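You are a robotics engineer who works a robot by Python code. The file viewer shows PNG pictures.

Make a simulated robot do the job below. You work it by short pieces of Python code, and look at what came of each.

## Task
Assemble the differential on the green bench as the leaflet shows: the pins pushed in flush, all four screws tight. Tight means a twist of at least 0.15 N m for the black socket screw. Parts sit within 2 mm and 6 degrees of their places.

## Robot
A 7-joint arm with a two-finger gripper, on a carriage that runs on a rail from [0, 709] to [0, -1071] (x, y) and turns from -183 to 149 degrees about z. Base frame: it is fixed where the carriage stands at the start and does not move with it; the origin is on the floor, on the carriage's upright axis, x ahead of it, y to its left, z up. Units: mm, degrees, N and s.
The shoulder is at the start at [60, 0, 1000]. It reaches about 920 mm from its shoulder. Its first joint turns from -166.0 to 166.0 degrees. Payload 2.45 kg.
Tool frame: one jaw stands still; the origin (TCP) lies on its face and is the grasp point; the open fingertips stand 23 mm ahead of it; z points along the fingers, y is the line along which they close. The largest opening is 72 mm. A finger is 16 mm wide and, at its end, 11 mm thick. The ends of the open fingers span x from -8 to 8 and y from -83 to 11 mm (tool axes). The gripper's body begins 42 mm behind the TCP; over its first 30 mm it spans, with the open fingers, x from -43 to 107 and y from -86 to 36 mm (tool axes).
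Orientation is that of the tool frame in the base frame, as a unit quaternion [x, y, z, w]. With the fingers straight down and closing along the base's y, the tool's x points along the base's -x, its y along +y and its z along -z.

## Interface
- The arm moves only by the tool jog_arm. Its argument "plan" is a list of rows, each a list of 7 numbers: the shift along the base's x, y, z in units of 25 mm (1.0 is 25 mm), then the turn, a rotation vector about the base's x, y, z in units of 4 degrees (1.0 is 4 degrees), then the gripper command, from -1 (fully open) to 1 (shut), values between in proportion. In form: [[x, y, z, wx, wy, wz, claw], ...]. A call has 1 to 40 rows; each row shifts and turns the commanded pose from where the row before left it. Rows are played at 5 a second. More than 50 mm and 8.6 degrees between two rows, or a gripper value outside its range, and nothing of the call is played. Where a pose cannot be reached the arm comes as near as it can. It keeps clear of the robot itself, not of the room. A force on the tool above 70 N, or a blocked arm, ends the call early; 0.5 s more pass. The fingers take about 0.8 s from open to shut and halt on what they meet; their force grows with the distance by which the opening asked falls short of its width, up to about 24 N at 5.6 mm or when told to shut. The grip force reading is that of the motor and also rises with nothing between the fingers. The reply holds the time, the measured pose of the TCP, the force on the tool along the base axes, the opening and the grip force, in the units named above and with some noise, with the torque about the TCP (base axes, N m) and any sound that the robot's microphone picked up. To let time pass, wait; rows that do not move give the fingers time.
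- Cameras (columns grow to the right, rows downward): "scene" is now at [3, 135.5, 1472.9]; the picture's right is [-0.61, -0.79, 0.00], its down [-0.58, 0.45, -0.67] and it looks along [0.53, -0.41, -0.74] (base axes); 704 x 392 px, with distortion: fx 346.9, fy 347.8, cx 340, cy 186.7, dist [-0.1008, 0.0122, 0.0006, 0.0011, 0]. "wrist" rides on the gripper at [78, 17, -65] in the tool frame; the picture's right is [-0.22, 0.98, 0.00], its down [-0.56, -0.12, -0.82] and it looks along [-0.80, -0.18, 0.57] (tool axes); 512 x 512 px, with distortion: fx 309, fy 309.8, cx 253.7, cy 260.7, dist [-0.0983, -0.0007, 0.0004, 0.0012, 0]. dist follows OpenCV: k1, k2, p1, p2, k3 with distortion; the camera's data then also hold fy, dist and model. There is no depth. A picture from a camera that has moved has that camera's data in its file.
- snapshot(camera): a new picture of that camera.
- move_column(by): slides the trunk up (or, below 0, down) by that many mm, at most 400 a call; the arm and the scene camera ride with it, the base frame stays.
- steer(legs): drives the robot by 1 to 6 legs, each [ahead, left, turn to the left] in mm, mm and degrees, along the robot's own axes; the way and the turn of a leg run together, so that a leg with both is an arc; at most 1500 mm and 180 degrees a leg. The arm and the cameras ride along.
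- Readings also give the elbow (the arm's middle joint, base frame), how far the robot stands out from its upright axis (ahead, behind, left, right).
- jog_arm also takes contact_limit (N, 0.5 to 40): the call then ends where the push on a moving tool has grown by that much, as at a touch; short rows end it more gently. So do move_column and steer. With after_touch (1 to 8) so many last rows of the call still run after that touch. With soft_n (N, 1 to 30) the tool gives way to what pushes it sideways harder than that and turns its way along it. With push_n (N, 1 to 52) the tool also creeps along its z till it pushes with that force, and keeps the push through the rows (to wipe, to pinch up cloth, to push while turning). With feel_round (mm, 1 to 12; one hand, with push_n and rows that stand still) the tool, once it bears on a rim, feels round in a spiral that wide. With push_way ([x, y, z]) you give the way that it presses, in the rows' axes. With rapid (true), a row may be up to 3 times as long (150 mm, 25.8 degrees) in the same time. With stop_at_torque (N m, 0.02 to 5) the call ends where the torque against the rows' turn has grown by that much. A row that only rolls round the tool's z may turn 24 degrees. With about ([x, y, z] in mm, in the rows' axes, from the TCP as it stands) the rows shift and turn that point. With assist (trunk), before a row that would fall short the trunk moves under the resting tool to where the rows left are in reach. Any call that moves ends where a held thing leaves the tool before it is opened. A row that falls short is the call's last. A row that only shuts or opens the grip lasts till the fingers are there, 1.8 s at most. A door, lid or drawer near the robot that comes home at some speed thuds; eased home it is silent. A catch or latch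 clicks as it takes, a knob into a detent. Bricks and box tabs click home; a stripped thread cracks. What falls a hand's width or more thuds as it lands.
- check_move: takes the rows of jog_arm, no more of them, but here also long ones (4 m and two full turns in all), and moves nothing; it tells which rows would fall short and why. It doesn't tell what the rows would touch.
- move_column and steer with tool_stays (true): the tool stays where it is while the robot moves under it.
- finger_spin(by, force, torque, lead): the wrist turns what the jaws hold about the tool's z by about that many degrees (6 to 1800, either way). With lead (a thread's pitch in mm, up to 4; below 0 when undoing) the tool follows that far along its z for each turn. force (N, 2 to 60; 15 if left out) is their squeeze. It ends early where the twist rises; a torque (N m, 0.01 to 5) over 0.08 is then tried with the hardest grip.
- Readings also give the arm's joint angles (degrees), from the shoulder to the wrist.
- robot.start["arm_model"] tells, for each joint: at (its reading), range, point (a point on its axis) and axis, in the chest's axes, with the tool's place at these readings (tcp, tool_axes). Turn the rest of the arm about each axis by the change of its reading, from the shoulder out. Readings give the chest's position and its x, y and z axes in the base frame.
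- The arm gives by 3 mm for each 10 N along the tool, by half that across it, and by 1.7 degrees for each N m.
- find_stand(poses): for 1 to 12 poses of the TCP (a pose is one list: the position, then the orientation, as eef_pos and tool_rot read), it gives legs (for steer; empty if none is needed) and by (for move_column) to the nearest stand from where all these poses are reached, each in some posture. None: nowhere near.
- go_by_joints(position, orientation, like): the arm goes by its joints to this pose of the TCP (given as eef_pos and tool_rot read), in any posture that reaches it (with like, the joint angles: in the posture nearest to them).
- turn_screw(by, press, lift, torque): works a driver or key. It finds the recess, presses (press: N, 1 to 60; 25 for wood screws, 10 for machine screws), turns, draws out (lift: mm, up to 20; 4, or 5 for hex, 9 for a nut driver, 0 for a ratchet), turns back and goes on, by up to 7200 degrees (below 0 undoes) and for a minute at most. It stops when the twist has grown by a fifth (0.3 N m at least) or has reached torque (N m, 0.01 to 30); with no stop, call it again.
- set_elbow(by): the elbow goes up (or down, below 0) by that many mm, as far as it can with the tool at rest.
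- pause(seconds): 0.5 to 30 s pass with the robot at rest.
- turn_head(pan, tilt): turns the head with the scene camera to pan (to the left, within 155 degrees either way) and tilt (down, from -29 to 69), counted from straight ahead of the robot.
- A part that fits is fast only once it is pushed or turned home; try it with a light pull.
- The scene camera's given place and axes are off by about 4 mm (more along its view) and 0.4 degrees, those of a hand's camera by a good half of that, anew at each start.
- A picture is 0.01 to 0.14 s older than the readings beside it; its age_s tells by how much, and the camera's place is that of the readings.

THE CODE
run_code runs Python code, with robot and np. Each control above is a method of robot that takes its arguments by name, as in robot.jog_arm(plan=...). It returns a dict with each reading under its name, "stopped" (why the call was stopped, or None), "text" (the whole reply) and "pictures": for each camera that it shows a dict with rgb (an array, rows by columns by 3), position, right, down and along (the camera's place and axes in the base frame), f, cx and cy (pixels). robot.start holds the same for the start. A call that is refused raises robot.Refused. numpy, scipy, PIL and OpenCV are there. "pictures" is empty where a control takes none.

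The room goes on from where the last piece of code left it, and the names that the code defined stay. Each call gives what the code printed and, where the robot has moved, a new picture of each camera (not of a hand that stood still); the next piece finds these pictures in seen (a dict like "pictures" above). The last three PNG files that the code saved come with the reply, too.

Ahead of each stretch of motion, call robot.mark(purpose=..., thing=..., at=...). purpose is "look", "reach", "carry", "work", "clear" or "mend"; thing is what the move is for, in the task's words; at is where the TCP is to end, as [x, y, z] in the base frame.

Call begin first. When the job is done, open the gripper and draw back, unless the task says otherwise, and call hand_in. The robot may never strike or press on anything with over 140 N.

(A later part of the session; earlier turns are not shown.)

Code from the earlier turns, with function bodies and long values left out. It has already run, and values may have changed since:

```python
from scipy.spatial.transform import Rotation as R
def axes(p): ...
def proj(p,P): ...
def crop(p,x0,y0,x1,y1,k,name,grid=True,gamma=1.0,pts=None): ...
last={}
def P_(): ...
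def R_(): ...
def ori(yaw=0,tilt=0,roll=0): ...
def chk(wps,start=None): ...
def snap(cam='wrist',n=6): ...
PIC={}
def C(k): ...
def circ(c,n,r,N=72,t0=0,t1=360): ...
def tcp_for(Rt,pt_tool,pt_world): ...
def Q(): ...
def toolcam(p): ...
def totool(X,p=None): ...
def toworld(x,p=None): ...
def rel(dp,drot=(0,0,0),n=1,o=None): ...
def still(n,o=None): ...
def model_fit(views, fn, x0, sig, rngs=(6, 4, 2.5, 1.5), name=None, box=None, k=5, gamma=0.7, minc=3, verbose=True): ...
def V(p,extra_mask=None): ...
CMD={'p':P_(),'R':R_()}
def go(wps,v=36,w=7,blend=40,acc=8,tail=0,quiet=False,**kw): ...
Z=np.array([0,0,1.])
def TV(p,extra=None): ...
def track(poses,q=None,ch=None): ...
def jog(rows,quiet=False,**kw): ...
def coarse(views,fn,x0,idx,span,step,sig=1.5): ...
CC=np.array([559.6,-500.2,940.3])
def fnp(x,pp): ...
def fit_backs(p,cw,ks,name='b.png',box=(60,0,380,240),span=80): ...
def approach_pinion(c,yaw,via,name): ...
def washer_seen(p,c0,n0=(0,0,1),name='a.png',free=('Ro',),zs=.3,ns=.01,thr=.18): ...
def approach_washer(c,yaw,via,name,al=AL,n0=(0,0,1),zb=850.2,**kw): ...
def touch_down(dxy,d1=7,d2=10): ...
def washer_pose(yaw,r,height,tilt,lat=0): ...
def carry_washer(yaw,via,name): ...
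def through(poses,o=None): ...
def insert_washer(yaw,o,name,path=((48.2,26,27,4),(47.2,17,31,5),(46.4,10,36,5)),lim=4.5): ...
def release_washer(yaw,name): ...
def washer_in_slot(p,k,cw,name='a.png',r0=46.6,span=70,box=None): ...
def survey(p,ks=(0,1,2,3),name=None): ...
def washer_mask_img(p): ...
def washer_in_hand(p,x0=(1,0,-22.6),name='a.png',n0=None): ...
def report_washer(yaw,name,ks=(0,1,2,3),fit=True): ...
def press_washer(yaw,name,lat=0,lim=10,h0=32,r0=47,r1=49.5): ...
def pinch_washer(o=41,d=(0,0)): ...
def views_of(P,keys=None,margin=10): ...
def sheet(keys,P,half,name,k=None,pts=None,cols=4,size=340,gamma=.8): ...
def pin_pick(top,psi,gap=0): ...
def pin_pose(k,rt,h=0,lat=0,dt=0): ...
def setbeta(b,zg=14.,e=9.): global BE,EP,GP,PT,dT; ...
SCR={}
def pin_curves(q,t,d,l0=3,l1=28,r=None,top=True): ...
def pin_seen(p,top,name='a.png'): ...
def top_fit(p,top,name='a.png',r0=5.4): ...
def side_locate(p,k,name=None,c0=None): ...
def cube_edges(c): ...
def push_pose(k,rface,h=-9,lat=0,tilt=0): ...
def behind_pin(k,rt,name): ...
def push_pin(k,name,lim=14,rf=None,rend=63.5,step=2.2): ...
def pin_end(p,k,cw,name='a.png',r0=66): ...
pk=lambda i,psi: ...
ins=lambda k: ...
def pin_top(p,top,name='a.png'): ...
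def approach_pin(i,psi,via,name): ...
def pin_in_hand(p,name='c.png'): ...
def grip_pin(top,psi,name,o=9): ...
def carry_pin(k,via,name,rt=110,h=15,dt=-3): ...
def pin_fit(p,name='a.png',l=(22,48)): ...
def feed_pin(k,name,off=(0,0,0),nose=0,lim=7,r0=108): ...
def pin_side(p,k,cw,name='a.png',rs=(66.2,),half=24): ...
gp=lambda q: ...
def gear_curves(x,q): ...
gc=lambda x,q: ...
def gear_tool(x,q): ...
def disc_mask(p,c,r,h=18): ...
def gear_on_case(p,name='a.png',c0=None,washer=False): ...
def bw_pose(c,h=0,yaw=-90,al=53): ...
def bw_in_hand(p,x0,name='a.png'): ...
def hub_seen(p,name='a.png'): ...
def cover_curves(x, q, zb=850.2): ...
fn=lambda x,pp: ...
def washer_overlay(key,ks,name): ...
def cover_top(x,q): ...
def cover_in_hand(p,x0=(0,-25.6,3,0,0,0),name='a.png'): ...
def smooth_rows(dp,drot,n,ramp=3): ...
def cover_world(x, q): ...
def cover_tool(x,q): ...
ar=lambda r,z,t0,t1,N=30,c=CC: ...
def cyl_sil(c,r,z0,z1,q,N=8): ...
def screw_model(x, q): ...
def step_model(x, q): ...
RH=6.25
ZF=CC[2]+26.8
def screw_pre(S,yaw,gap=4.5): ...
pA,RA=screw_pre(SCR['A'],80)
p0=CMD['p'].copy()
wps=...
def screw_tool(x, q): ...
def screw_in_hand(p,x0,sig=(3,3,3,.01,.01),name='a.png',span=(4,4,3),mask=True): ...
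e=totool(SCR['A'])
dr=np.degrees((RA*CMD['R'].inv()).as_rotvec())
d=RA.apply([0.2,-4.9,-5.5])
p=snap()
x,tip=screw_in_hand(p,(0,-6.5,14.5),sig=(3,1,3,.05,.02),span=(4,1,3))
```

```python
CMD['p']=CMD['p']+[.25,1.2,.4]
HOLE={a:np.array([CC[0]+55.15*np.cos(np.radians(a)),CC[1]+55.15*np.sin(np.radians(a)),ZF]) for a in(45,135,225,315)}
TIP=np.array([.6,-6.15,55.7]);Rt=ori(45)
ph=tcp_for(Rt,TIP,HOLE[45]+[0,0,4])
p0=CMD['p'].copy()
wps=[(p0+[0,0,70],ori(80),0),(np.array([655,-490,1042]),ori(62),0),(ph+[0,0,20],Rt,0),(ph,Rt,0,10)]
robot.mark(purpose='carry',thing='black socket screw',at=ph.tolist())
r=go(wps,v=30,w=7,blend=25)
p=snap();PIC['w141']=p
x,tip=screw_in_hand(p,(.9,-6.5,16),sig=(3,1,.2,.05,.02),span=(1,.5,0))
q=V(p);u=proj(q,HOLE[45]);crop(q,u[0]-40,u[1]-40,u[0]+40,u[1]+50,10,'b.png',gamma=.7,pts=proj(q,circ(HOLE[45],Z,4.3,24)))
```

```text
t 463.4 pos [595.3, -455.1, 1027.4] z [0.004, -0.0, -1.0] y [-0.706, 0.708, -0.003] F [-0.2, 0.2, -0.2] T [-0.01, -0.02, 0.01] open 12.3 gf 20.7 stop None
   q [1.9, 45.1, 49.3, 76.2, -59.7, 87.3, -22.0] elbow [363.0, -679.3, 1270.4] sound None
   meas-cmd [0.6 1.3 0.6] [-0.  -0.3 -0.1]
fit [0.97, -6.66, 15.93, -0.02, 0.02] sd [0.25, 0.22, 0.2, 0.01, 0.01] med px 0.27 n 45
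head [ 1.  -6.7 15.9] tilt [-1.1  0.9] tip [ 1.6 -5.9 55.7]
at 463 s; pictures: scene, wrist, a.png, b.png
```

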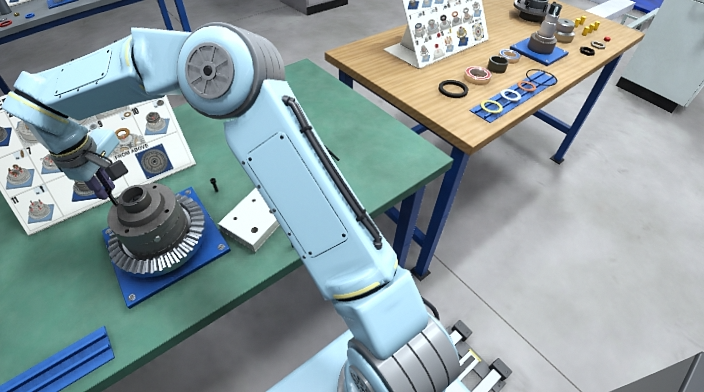

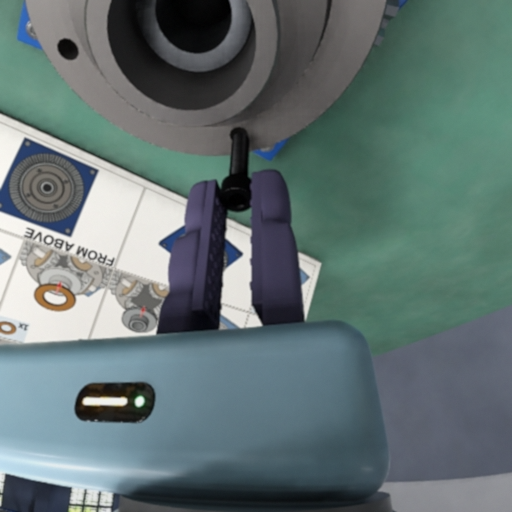

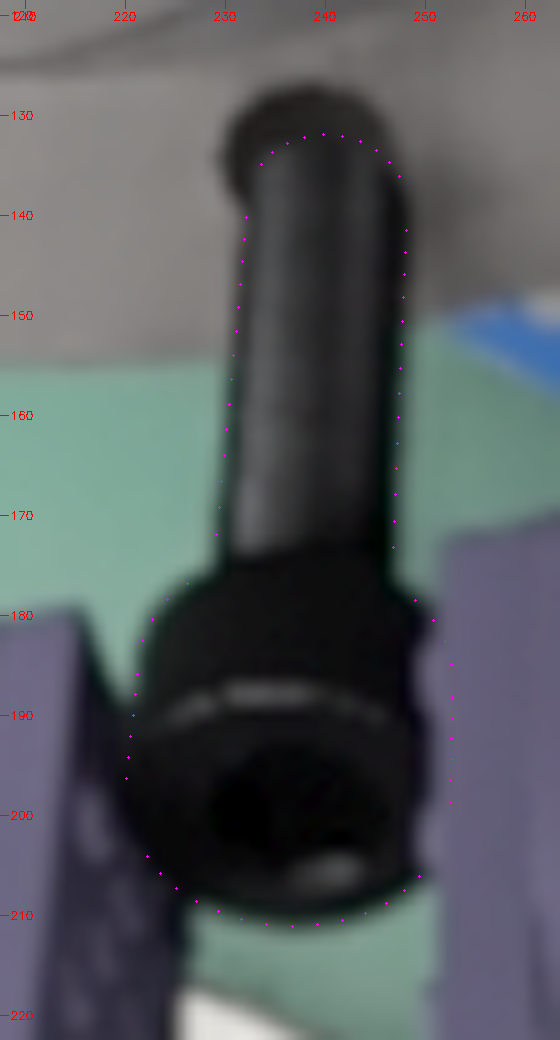

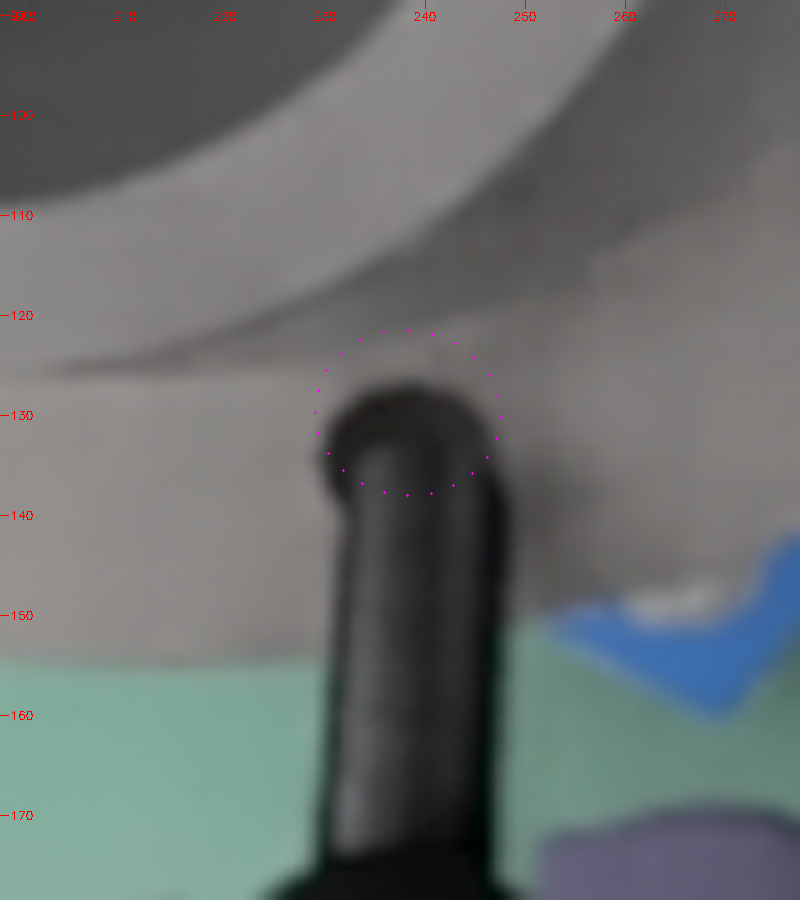

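```python
def cover_seat(x,q):
    # cx,cy,dz,ang
    c=np.array([x[0],x[1],0.]);zf=ZF+x[2];v=q['position'][:2]-c[:2];a0=np.arctan2(v[1],v[0])
    ar=lambda r,z,t0,t1,N=20:np.array([c+[r*np.cos(t),r*np.sin(t),z] for t in np.radians(np.linspace(t0,t1,N))])
    cs=[(ar(19.41,zf+39.57,0,355,48),0)]
    for t0,t1 in q['arcs']: cs.append((ar(65.4,zf,t0,t1,int((t1-t0)/3)),0))
    for a,t0,t1 in q['holes']:
        h=c+[55.15*np.cos(np.radians(a+x[3])),55.15*np.sin(np.radians(a+x[3])),zf]
        cs.append((np.array([h+[4.3*np.cos(t),4.3*np.sin(t),0] for t in np.radians(np.linspace(t0,t1,14))]),0))
    return cs
q=V(p);q['arcs']=[(-50,36),(53,110)];q['holes']=[(315,0,340),(45,170,330)]
x=coarse([q],cover_seat,[CC[0],CC[1],0,0],[0,1,2],(4,4,3),.5)
x=model_fit([q],cover_seat,x,[3,3,3,1],rngs=(3,2,1.5),name='a.png',k=3.5,box=(20,0,400,170))
h=np.array([x[0]+55.15*np.cos(np.radians(45+x[3])),x[1]+55.15*np.sin(np.radians(45+x[3])),ZF+x[2]]);print(h-HOLE[45],totool(h))
```

```text
fit [561.48, -498.78, 0.12, -0.05] sd [0.11, 0.06, 0.15, 0.12] med px 0.2 n 107
[1.9 1.4 0.1] [-0.2 -6.8 60.2]
at 463 s; pictures: a.png
```

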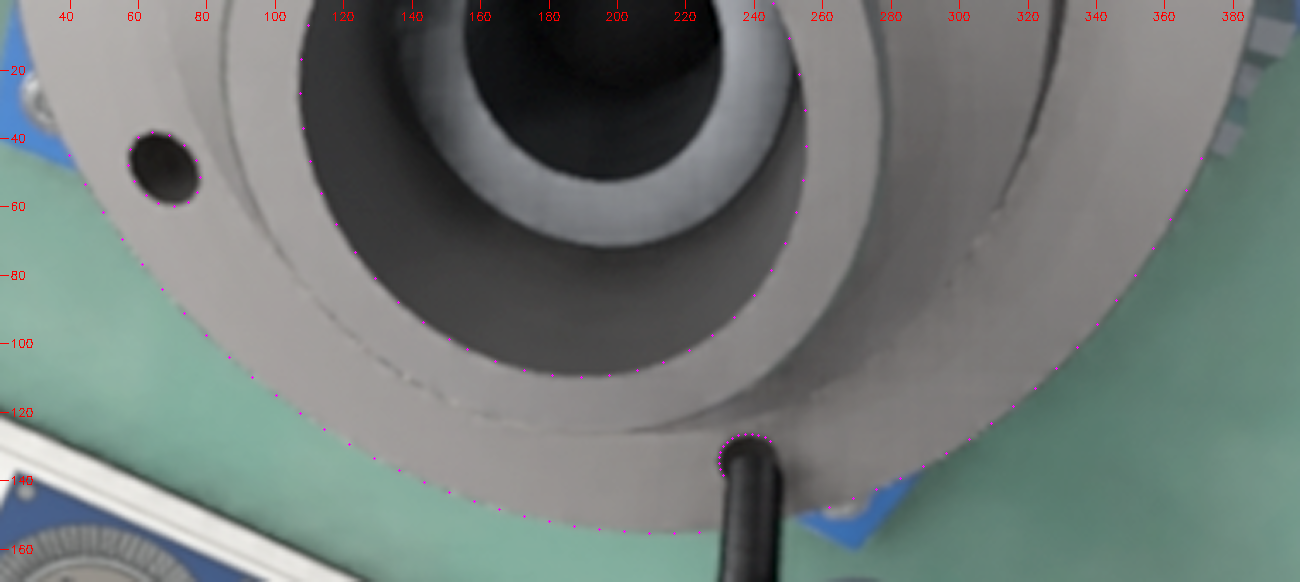

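```python
def down_rows(d,steps):
    rows=rel(np.array(d)+[0,0,-steps[0]],o=0)
    for s in steps[1:]: rows+=rel((0,0,-s),o=0)
    return rows
d=CMD['R'].apply([-1.3,-.3,0])
robot.mark(purpose='carry',thing='black socket screw',at=(CMD['p']+d+[0,0,-31]).tolist())
r=jog(down_rows(d,[1.5,1.5,1.5,1.5,2,3,4,4,4,3,2.5,2,2,2]),contact_limit=3)
p=snap();PIC['w142']=p
print('tip h',toworld(TIP)-HOLE[45])
crop(p,190,90,290,230,8,'a.png',gamma=.6)
```

```text
t 466.7 pos [597.2, -456.9, 995.8] z [0.004, -0.0, -1.0] y [-0.706, 0.708, -0.003] F [-0.7, 1.6, 0.4] T [-0.02, -0.01, -0.02] open 12.3 gf 20.6 stop stopped in row 14: the force on the tool changed by as much as was asked; the commanded pose now lies on the row's line, as far along as the tool got
   q [2.7, 47.3, 50.0, 79.0, -60.8, 83.2, -18.5] elbow [377.0, -680.6, 1257.1] sound None
   meas-cmd [ 1.4 -1.2  0. ] [-0.  -0.3 -0.1]
tip h [  2.8  -0.5 -27. ]
at 467 s; pictures: scene, wrist, a.png
```

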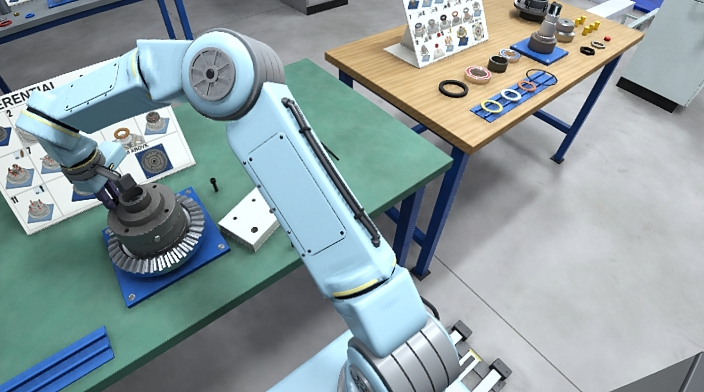

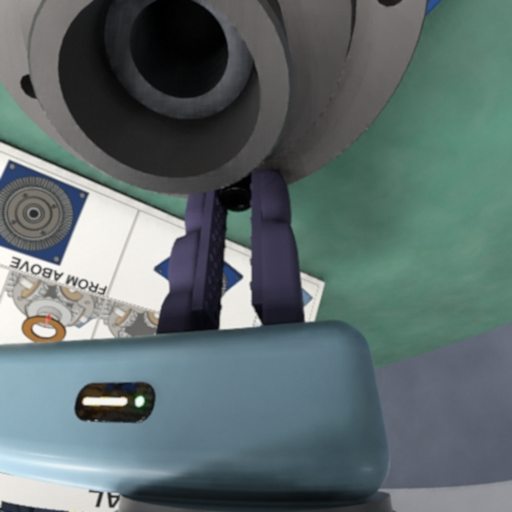

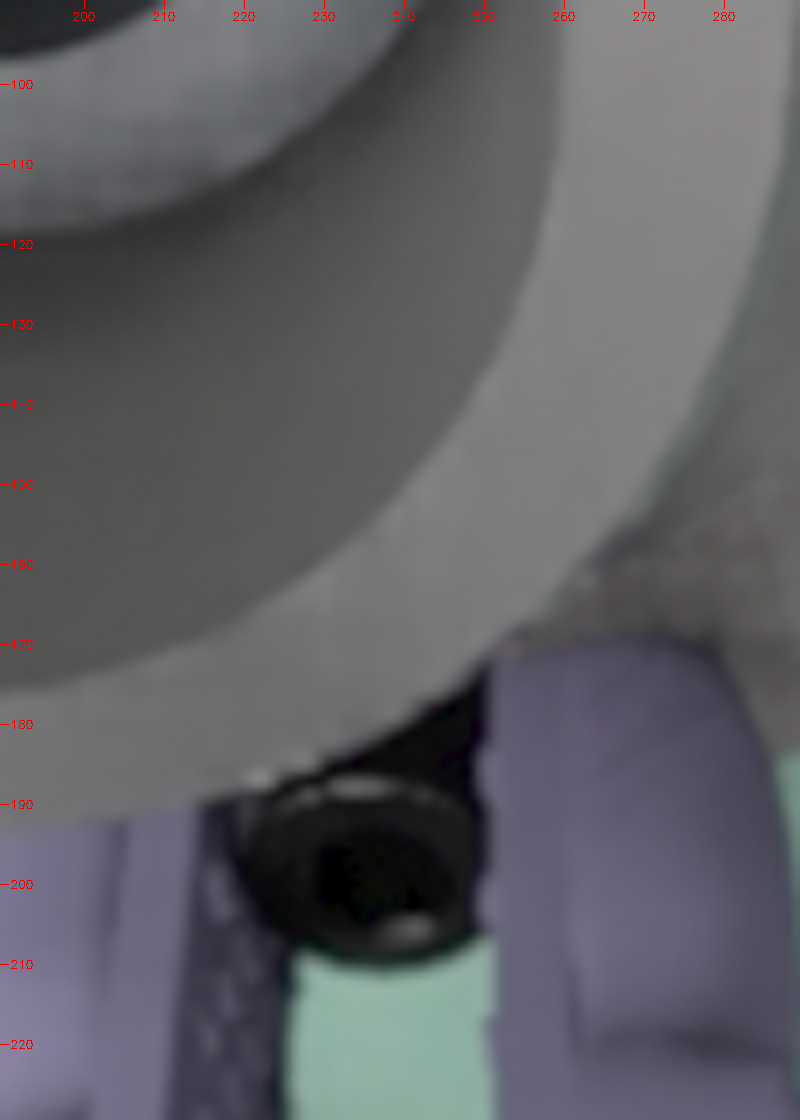

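```python
CMD['p']=CMD['p']+[.7,0,.2]
def release_screw():
    robot.mark(purpose='clear',thing='black socket screw',at=(CMD['p']+[0,0,45]).tolist())
    return jog(still(1,19)+rel(CMD['R'].apply([0,2.5,-2]),o=20),quiet=True)
release_screw()
pB,RB=screw_pre(SCR['B'],-10);pB[2]-=1.;p0=CMD['p'].copy()
wps=[(p0+[0,0,45],ori(45),22),(np.array([622,-590,1045]),ori(8),22),(pB+[0,0,70],RB,22),(pB+[0,0,22],RB,22),(pB,RB,22,12)]
robot.mark(purpose='reach',thing='black socket screw',at=pB.tolist())
r=go(wps,v=32,w=8,blend=25)
p=snap();PIC['w143']=p
e=totool(SCR['B']);print(e)
x,tip=screw_in_hand(p,e,sig=(3,3,.2,.01,.01),span=(4,4,0))
```

```text
t 471.1 pos [628.4, -644.6, 905.4] z [0.0, 0.002, -1.0] y [0.173, 0.985, 0.002] F [0.7, 0.6, -0.5] T [0.02, 0.01, 0.0] open 22.4 gf 0.1 stop None
   q [17.9, 48.6, 38.7, 88.7, -52.4, 64.7, 23.9] elbow [375.4, -777.5, 1245.0] sound None
   meas-cmd [-0.7  0.8  0.3] [ 0.1 -0.   0. ]
[ -0.8 -11.5  15.3]
fit [-0.08, -11.87, 15.17, -0.0, 0.0] sd [0.22, 0.11, 0.19, 0.0, 0.0] med px 0.19 n 72
head [ -0.1 -11.9  15.2] tilt [-0.   0.1] tip [ -0.  -11.8  55. ]
at 471 s; pictures: scene, wrist, a.png
```

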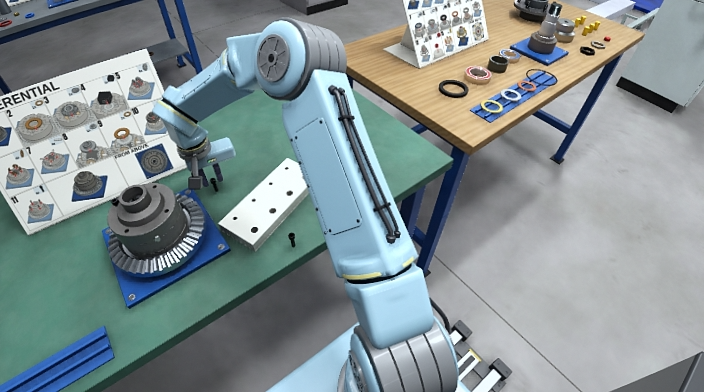

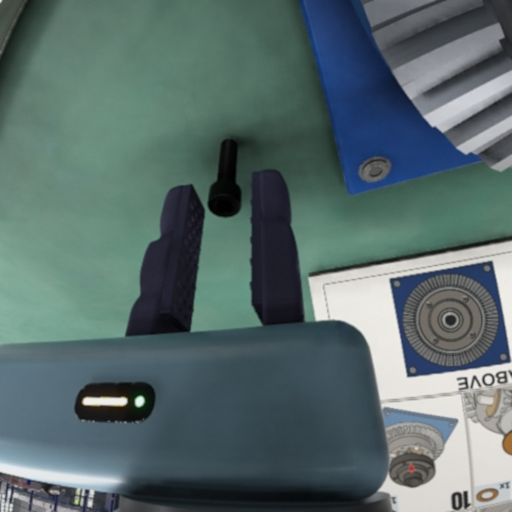

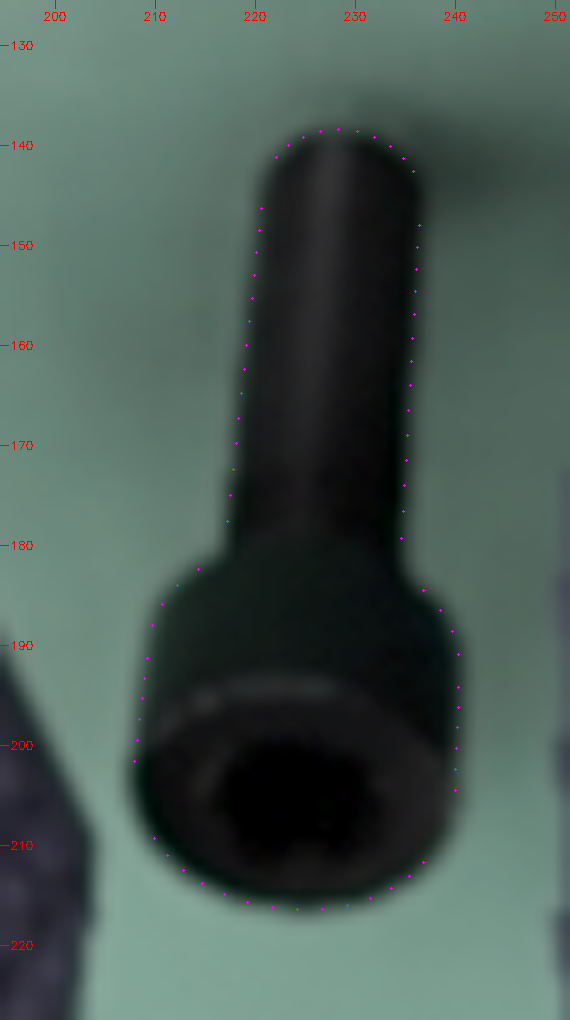

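```python
def close_screw(x,nom=4.5):
    gap=-x[1]-6.55;d=CMD['R'].apply([.5*x[0],-(.5*gap+.5*nom),0])
    robot.mark(purpose='reach',thing='black socket screw',at=(CMD['p']+d).tolist())
    r=jog(rel(d*.6,o=19)+rel(d*.4,o=15.5)+still(1,12)+still(2,0))
    p=snap();z=P_()[2]-890.1
    x,tip=screw_in_hand(p,(0,-6.55,z),sig=(3,.3,.6,.02,.02),span=(4,0,0),name='c.png');return x,tip
def hole_in_tool(p,a,arcs,holes,box=None):
    q=V(p);q['arcs']=arcs;q['holes']=holes
    x=coarse([q],cover_seat,[CC[0]+1,CC[1],0,0],[0,1,2],(4,4,3),.5)
    x=model_fit([q],cover_seat,x,[3,3,3,.5],rngs=(3,2,1.5),name='a.png',k=3.5,box=box or (20,0,420,200))
    h=np.array([x[0]+55.15*np.cos(np.radians(a+x[3])),x[1]+55.15*np.sin(np.radians(a+x[3])),ZF+x[2]]);print('hole off',h-HOLE[a],'in tool',totool(h));return totool(h)
x,tip=close_screw(x)
if 11.5<last['opening']<13:
    TIP=np.array([tip[0],-6.15,tip[2]]);Rt=ori(-45)
    ph=tcp_for(Rt,TIP,HOLE[315]+[1.5,0,4]);p0=CMD['p'].copy()
    wps=[(p0+[0,0,75],ori(-10),0),(np.array([616,-590,1040]),ori(-30),0),(ph+[0,0,20],Rt,0),(ph,Rt,0,10)]
    robot.mark(purpose='carry',thing='black socket screw',at=ph.tolist())
    r=go(wps,v=30,w=7,blend=25)
    p=snap();PIC['w144']=p
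    ht=hole_in_tool(p,315,[(-140,-54),(-37,20)],[(225,0,340),(315,80,240)])
    print(TIP,ht-TIP)
    crop(p,190,90,290,230,8,'b.png',gamma=.6)
```

```text
t 472.4 pos [628.5, -650.4, 904.9] z [0.0, 0.002, -1.0] y [0.173, 0.985, 0.002] F [0.6, -1.0, 0.2] T [0.01, -0.03, -0.01] open 11.9 gf 21.1 stop None
   q [18.4, 48.5, 38.6, 89.0, -52.3, 64.4, 23.6] elbow [371.1, -777.0, 1247.6] sound None
   meas-cmd [ 0.2 -0.1 -0.2] [ 0.1 -0.   0. ]
fit [-0.01, -6.37, 14.73, 0.01, 0.01] sd [0.46, 0.2, 0.44, 0.01, 0.01] med px 0.17 n 48
head [-0.  -6.4 14.7] tilt [0.5 0.4] tip [ 0.3 -6.7 54.5]
t 475.2 pos [604.1, -534.7, 1024.2] z [-0.002, -0.004, -1.0] y [0.706, 0.708, -0.004] F [-0.5, 0.0, -0.6] T [0.04, 0.02, 0.0] open 11.9 gf 21.4 stop None
   q [4.3, 38.4, 35.6, 81.7, -46.0, 79.8, 56.6] elbow [336.1, -697.1, 1301.3] sound None
   meas-cmd [-0.5  0.3 -1.4] [-0.2  0.1  0.1]
fit [559.93, -499.88, 1.62, -0.13] sd [0.05, 0.1, 0.15, 0.14] med px 0.25 n 106
hole off [0.2 0.2 1.6] in tool [ 0.8 -6.5 55.5]
[ 0.3 -6.2 54.5] [ 0.5 -0.4  1. ]
at 475 s; pictures: scene, wrist, c.png, a.png, b.png
```

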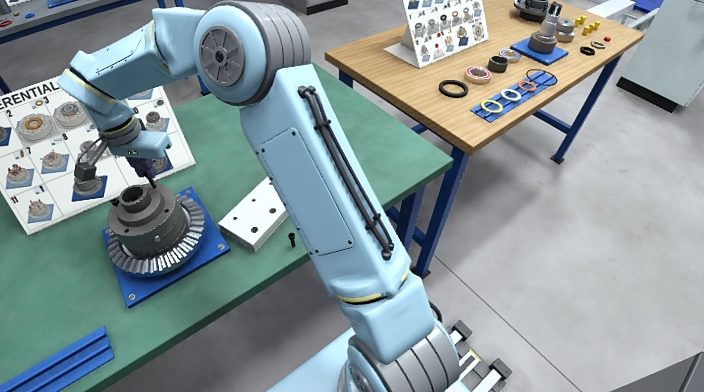

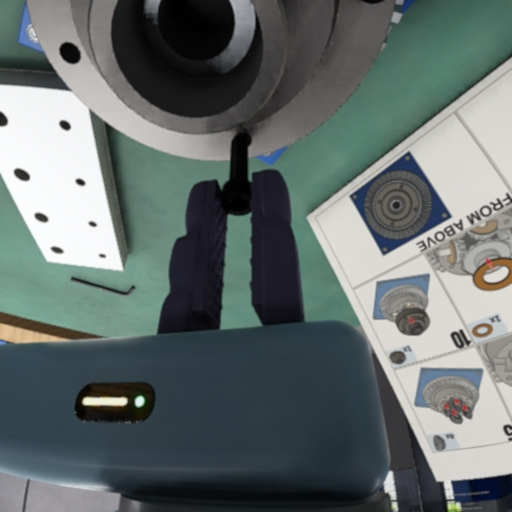

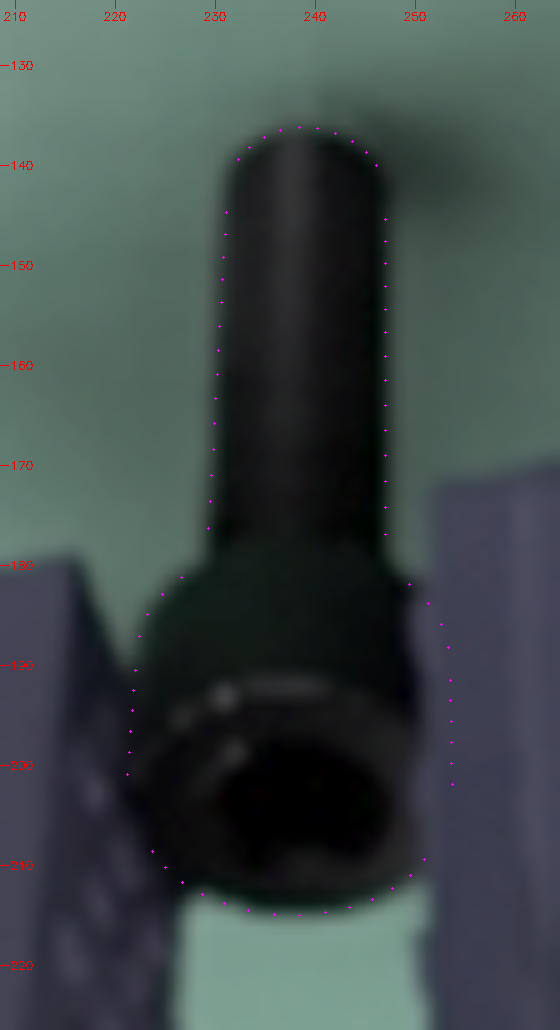

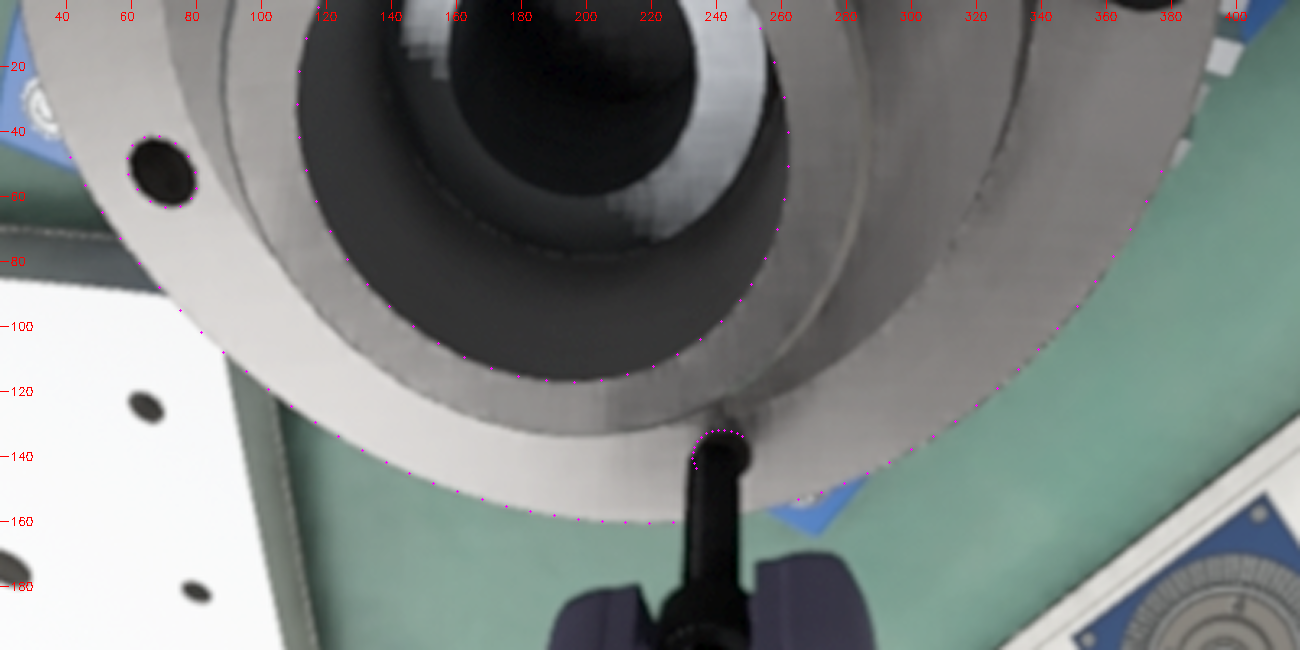

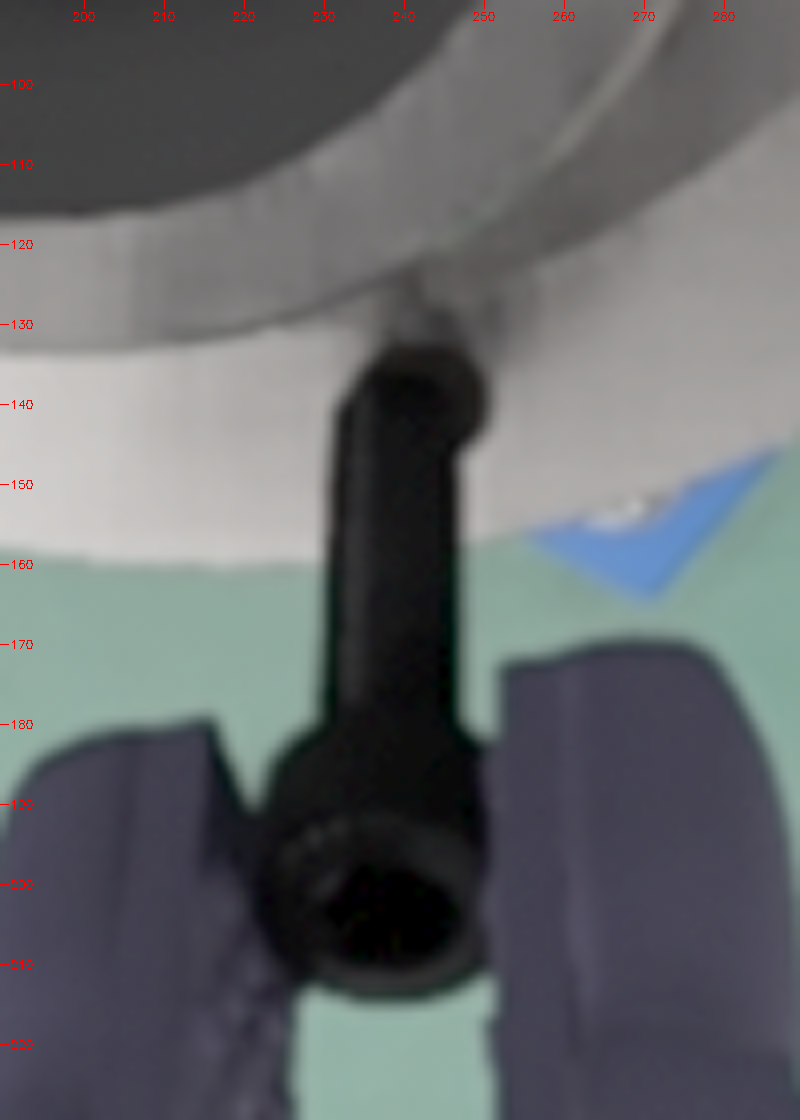

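```python
def w2t(p,X):
    q=C(p);t=toolcam(p);c=(np.array(X)-q['position'])@axes(q);return t['position']+c@axes(t).T
def hole_in_tool(p,a,arcs,holes,box=None):
    q=V(p);q['arcs']=arcs;q['holes']=holes
    x=coarse([q],cover_seat,[CC[0]+1,CC[1],0,0],[0,1,2],(4,4,3),.5)
    x=model_fit([q],cover_seat,x,[3,3,3,.5],rngs=(3,2,1.5),name='a.png',k=3.5,box=box or (20,0,420,200))
    h=np.array([x[0]+55.15*np.cos(np.radians(a+x[3])),x[1]+55.15*np.sin(np.radians(a+x[3])),ZF+x[2]]);print('hole off',h-HOLE[a],'in tool',w2t(p,h));return w2t(p,h)
ht=hole_in_tool(p,315,[(-140,-54),(-37,20)],[(225,0,340),(315,80,240)])
h1=hole_in_tool(PIC['w141'],45,[(-50,36),(53,110)],[(315,0,340),(45,170,330)])
print(tip,ht-tip)
```

```text
fit [559.93, -499.88, 1.62, -0.13] sd [0.05, 0.1, 0.15, 0.14] med px 0.25 n 106
hole off [0.2 0.2 1.6] in tool [ 0.2 -5.5 56.6]
fit [561.49, -498.78, 0.12, -0.05] sd [0.11, 0.06, 0.15, 0.11] med px 0.23 n 107
hole off [1.9 1.4 0.1] in tool [ 1.4 -6.8 59.7]
[ 0.3 -6.7 54.5] [-0.1  1.3  2.1]
at 475 s; pictures: a.png
```

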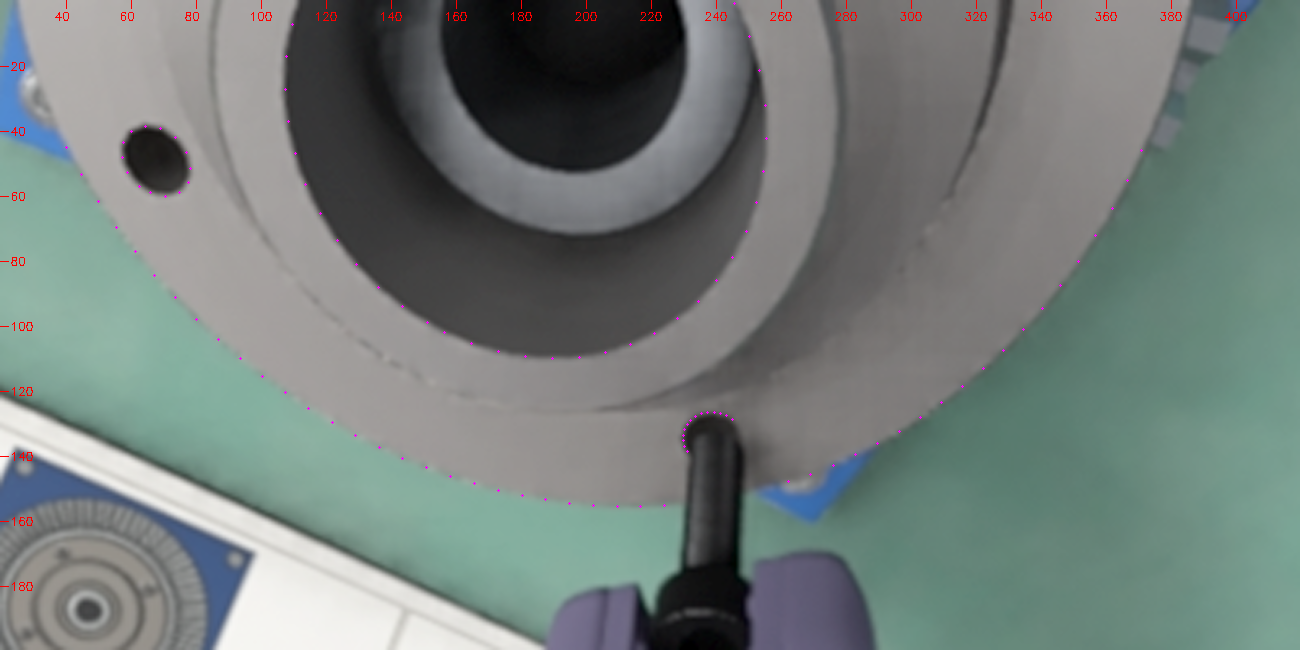

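```python
d=CMD['R'].apply([0,.95,0])
robot.mark(purpose='carry',thing='black socket screw',at=(CMD['p']+d+[0,0,-30]).tolist())
r=jog(down_rows(d,[.5,1.5,1.5,1.5,2,3,4,4,4,3,2.5,2,2,2]),contact_limit=3)
p=snap();PIC['w145']=p
print('tip h',toworld(TIP)-HOLE[315])
crop(p,190,90,290,230,8,'a.png',gamma=.6)
```

```text
t 478.4 pos [603.3, -536.5, 995.3] z [-0.001, -0.008, -1.0] y [0.706, 0.708, -0.007] F [-1.8, -2.3, 0.4] T [-0.06, 0.06, -0.01] open 11.9 gf 20.7 stop stopped in row 13: the force on the tool changed by as much as was asked; the commanded pose now lies on the row's line, as far along as the tool got
   q [4.0, 40.1, 34.7, 84.1, -45.5, 75.2, 59.3] elbow [346.0, -698.1, 1289.6] sound None
   meas-cmd [-2.  -2.1 -0. ] [-0.5  0.1  0.1]
tip h [  0.1  -1.9 -26.3]
at 478 s; pictures: scene, wrist, a.png
```

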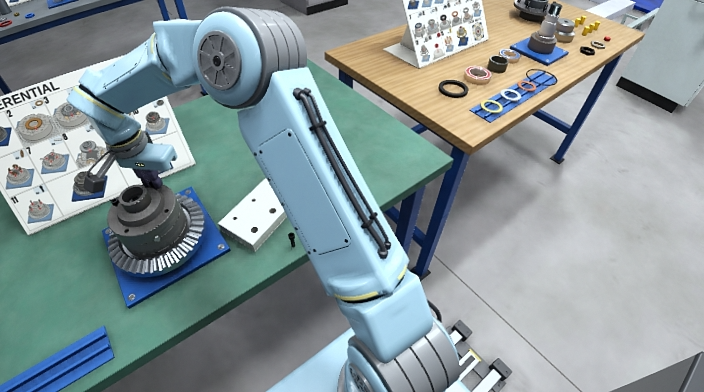

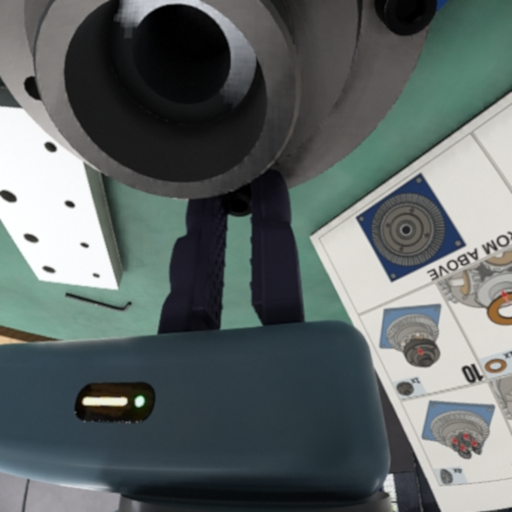

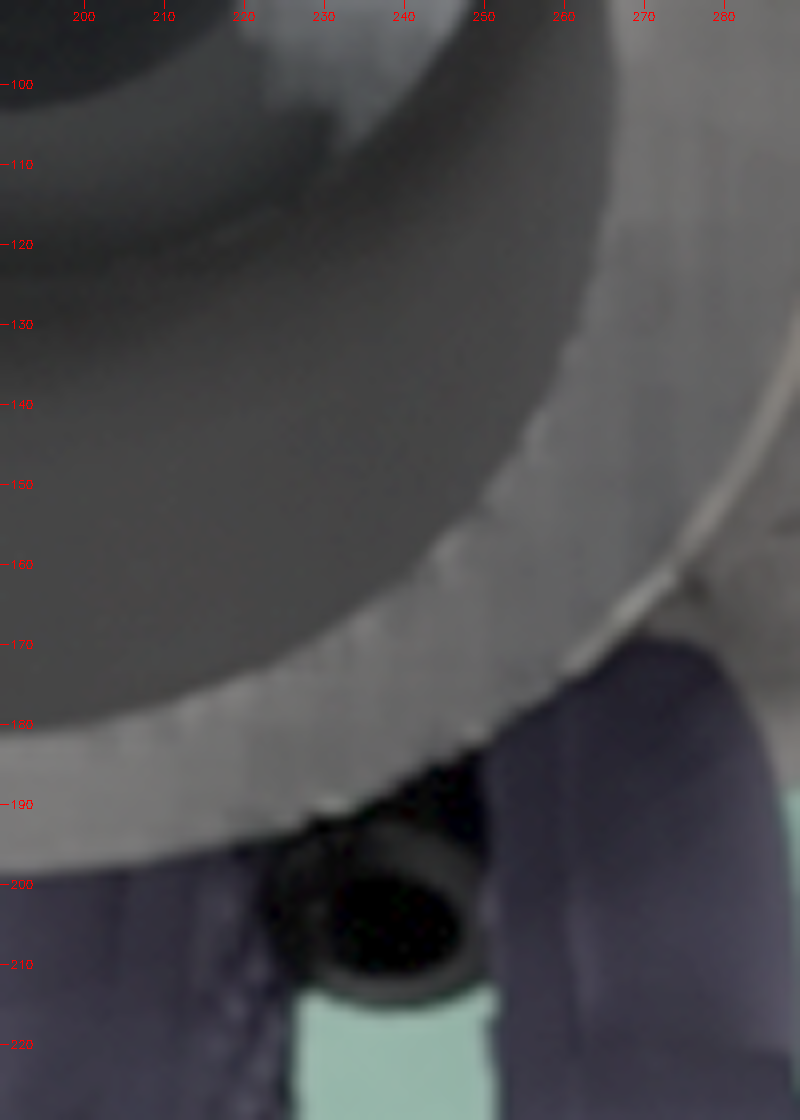

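```python
CMD['p']=CMD['p']+[-.5,-.3,0]
pC,RC=screw_pre(SCR['C'],30);pC[2]-=1.;p0=CMD['p'].copy()
wps=[(p0+[2,2,47],ori(-45),22),(np.array([500,-630,1048]),ori(-8),22),(pC+[8,8,75],RC,22),(pC+[0,0,22],RC,22),(pC,RC,22,12)]
track([w[:2] for w in wps]);t=chk(wps);print(t)
if 'every row' in t:
    release_screw()
    robot.mark(purpose='reach',thing='black socket screw',at=pC.tolist())
    r=go(wps,v=34,w=8,blend=25)
    p=snap();PIC['w146']=p
    e=w2t(p,SCR['C']);print(e,totool(SCR['C']))
    x,tip=screw_in_hand(p,(e+totool(SCR['C']))/2,sig=(3,3,.2,.01,.01),span=(4,4,0))
```

```text
[ 607. -533. 1042.] [  2.  37.  32.  79. -44.  82.  53.] err 0.0 elbow [ 332. -689. 1304.] wrist [ 607. -533. 1224.]
[ 500 -630 1048] [ 20.  20.  37. 107. -33.  68.  12.] err 0.0 elbow [ 225. -735. 1371.] wrist [ 500. -630. 1230.]
[ 385. -704.  980.] [ 34.  10.  37. 134. -22.  44. -31.] err 0.0 elbow [ 158. -738. 1394.] wrist [ 385. -704. 1162.]
[ 377. -712.  927.] [ 28.  17.  29. 139. -26.  32. -22.] err 0.0 elbow [ 199. -751. 1380.] wrist [ 377. -712. 1109.]
[ 377. -712.  905.] [ 24.  20.  25. 140. -28.  27. -17.] err 0.0 elbow [ 221. -752. 1371.] wrist [ 377. -712. 1087.]
every row is in reach
t 483.6 pos [376.8, -711.1, 905.4] z [-0.002, -0.001, -1.0] y [-0.499, 0.867, 0.001] F [0.9, 0.5, 0.4] T [-0.03, -0.02, 0.02] open 21.9 gf 0.0 stop None
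   q [39.3, 23.8, 44.2, 140.2, -45.8, 31.9, -1.1] elbow [225.4, -798.5, 1361.6] sound None
   meas-cmd [0.2 0.9 0.3] [-0.   0.1 -0.1]
[  0.1 -11.6  14.5] [  0.5 -11.4  15.3]
fit [0.81, -11.3, 14.75, -0.01, 0.01] sd [0.24, 0.14, 0.19, 0.0, 0.01] med px 0.42 n 72
head [  0.8 -11.3  14.8] tilt [-0.4  0.3] tip [  1.  -11.1  54.5]
at 484 s; pictures: scene, wrist, a.png
```

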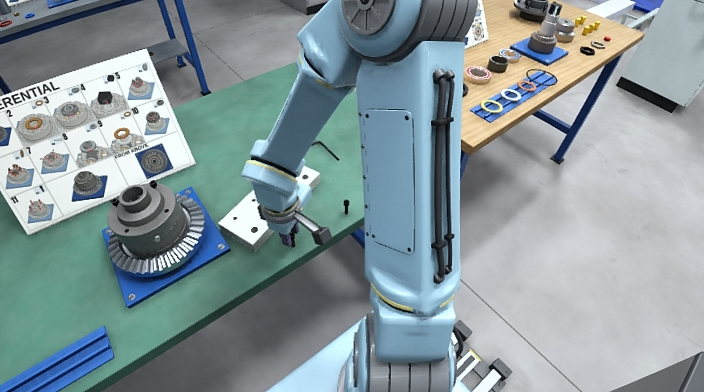

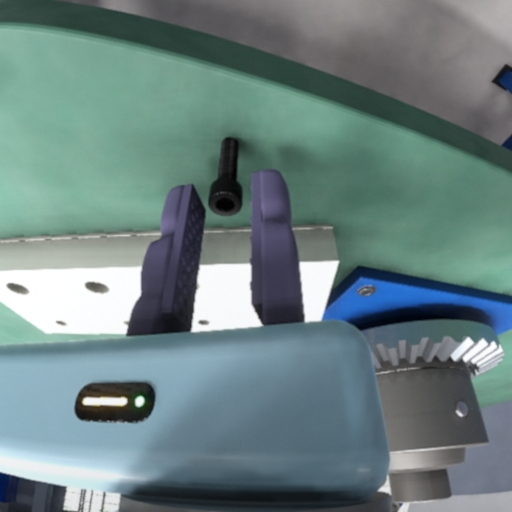

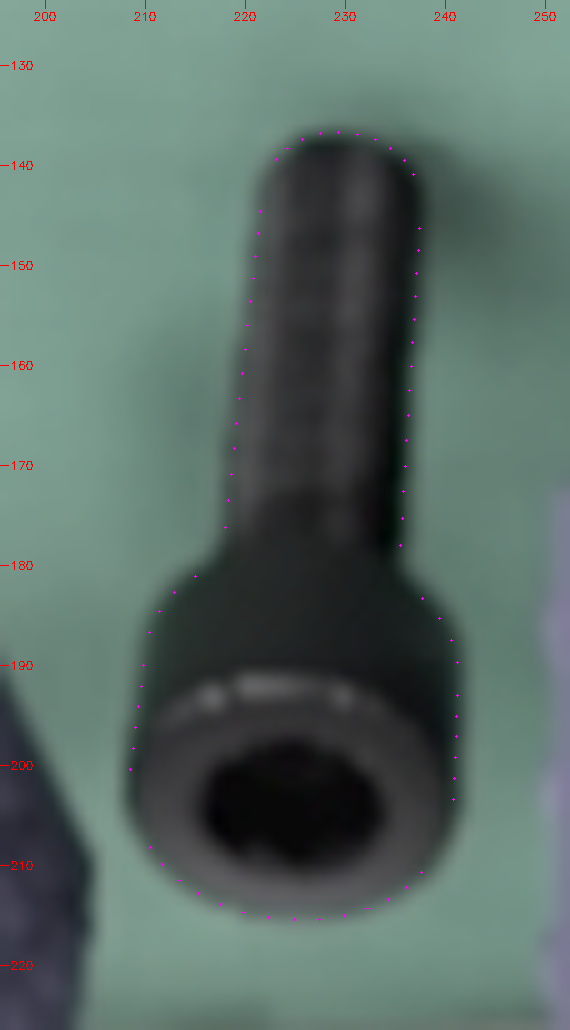

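```python
x,tip=close_screw(x)
if 11.5<last['opening']<13:
    TIP=np.array([tip[0],-6.15,tip[2]]);Rt=ori(45)
    ph=tcp_for(Rt,TIP,HOLE[225]+[.8,.3,4]);p0=CMD['p'].copy()
    wps=[(p0+[3,3,55],ori(30),0),(np.array([475,-583,1046]),ori(42),0),(ph+[0,0,20],Rt,0),(ph,Rt,0,10)]
    robot.mark(purpose='carry',thing='black socket screw',at=ph.tolist())
    r=go(wps,v=32,w=7,blend=25)
    p=snap();PIC['w147']=p
    ht=hole_in_tool(p,225,[(100,170)],[(135,0,340),(225,170,330)],box=(60,30,420,330))
    print(tip,ht-tip)
    crop(p,190,90,290,230,8,'b.png',gamma=.6)
```

```text
t 485.1 pos [379.4, -716.6, 906.5] z [-0.002, -0.001, -1.0] y [-0.504, 0.864, 0.001] F [-0.3, 0.0, -0.3] T [-0.02, -0.02, -0.02] open 12.0 gf 21.4 stop None
   q [40.1, 24.0, 44.3, 139.7, -46.0, 32.2, -2.5] elbow [221.9, -800.4, 1359.8] sound None
   meas-cmd [ 0.8 -0.4  1.4] [-0.   0.1  0.3]
fit [-0.17, -6.67, 15.51, -0.02, 0.01] sd [0.52, 0.22, 0.48, 0.01, 0.01] med px 0.39 n 47
head [-0.2 -6.7 15.5] tilt [-1.4  0.8] tip [ 0.4 -5.7 55.3]
t 488.3 pos [518.2, -533.1, 1025.7] z [0.005, 0.004, -1.0] y [-0.709, 0.705, -0.0] F [0.9, -0.4, -0.2] T [0.02, 0.0, 0.02] open 12.0 gf 21.3 stop None
   q [17.2, 32.8, 53.9, 100.6, -50.0, 72.8, -18.5] elbow [299.4, -742.3, 1330.5] sound None
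   meas-cmd [ 0.9  1.2 -0.7] [ 0.2 -0.3  0.2]
fit [561.64, -499.2, 0.15, -0.04] sd [0.13, 0.16, 0.19, 0.15] med px 0.18 n 64
hole off [2.  1.  0.2] in tool [ 1.7 -7.2 58.6]
[ 0.4 -5.7 55.3] [ 1.2 -1.5  3.3]
at 488 s; pictures: scene, wrist, c.png, a.png, b.png
```

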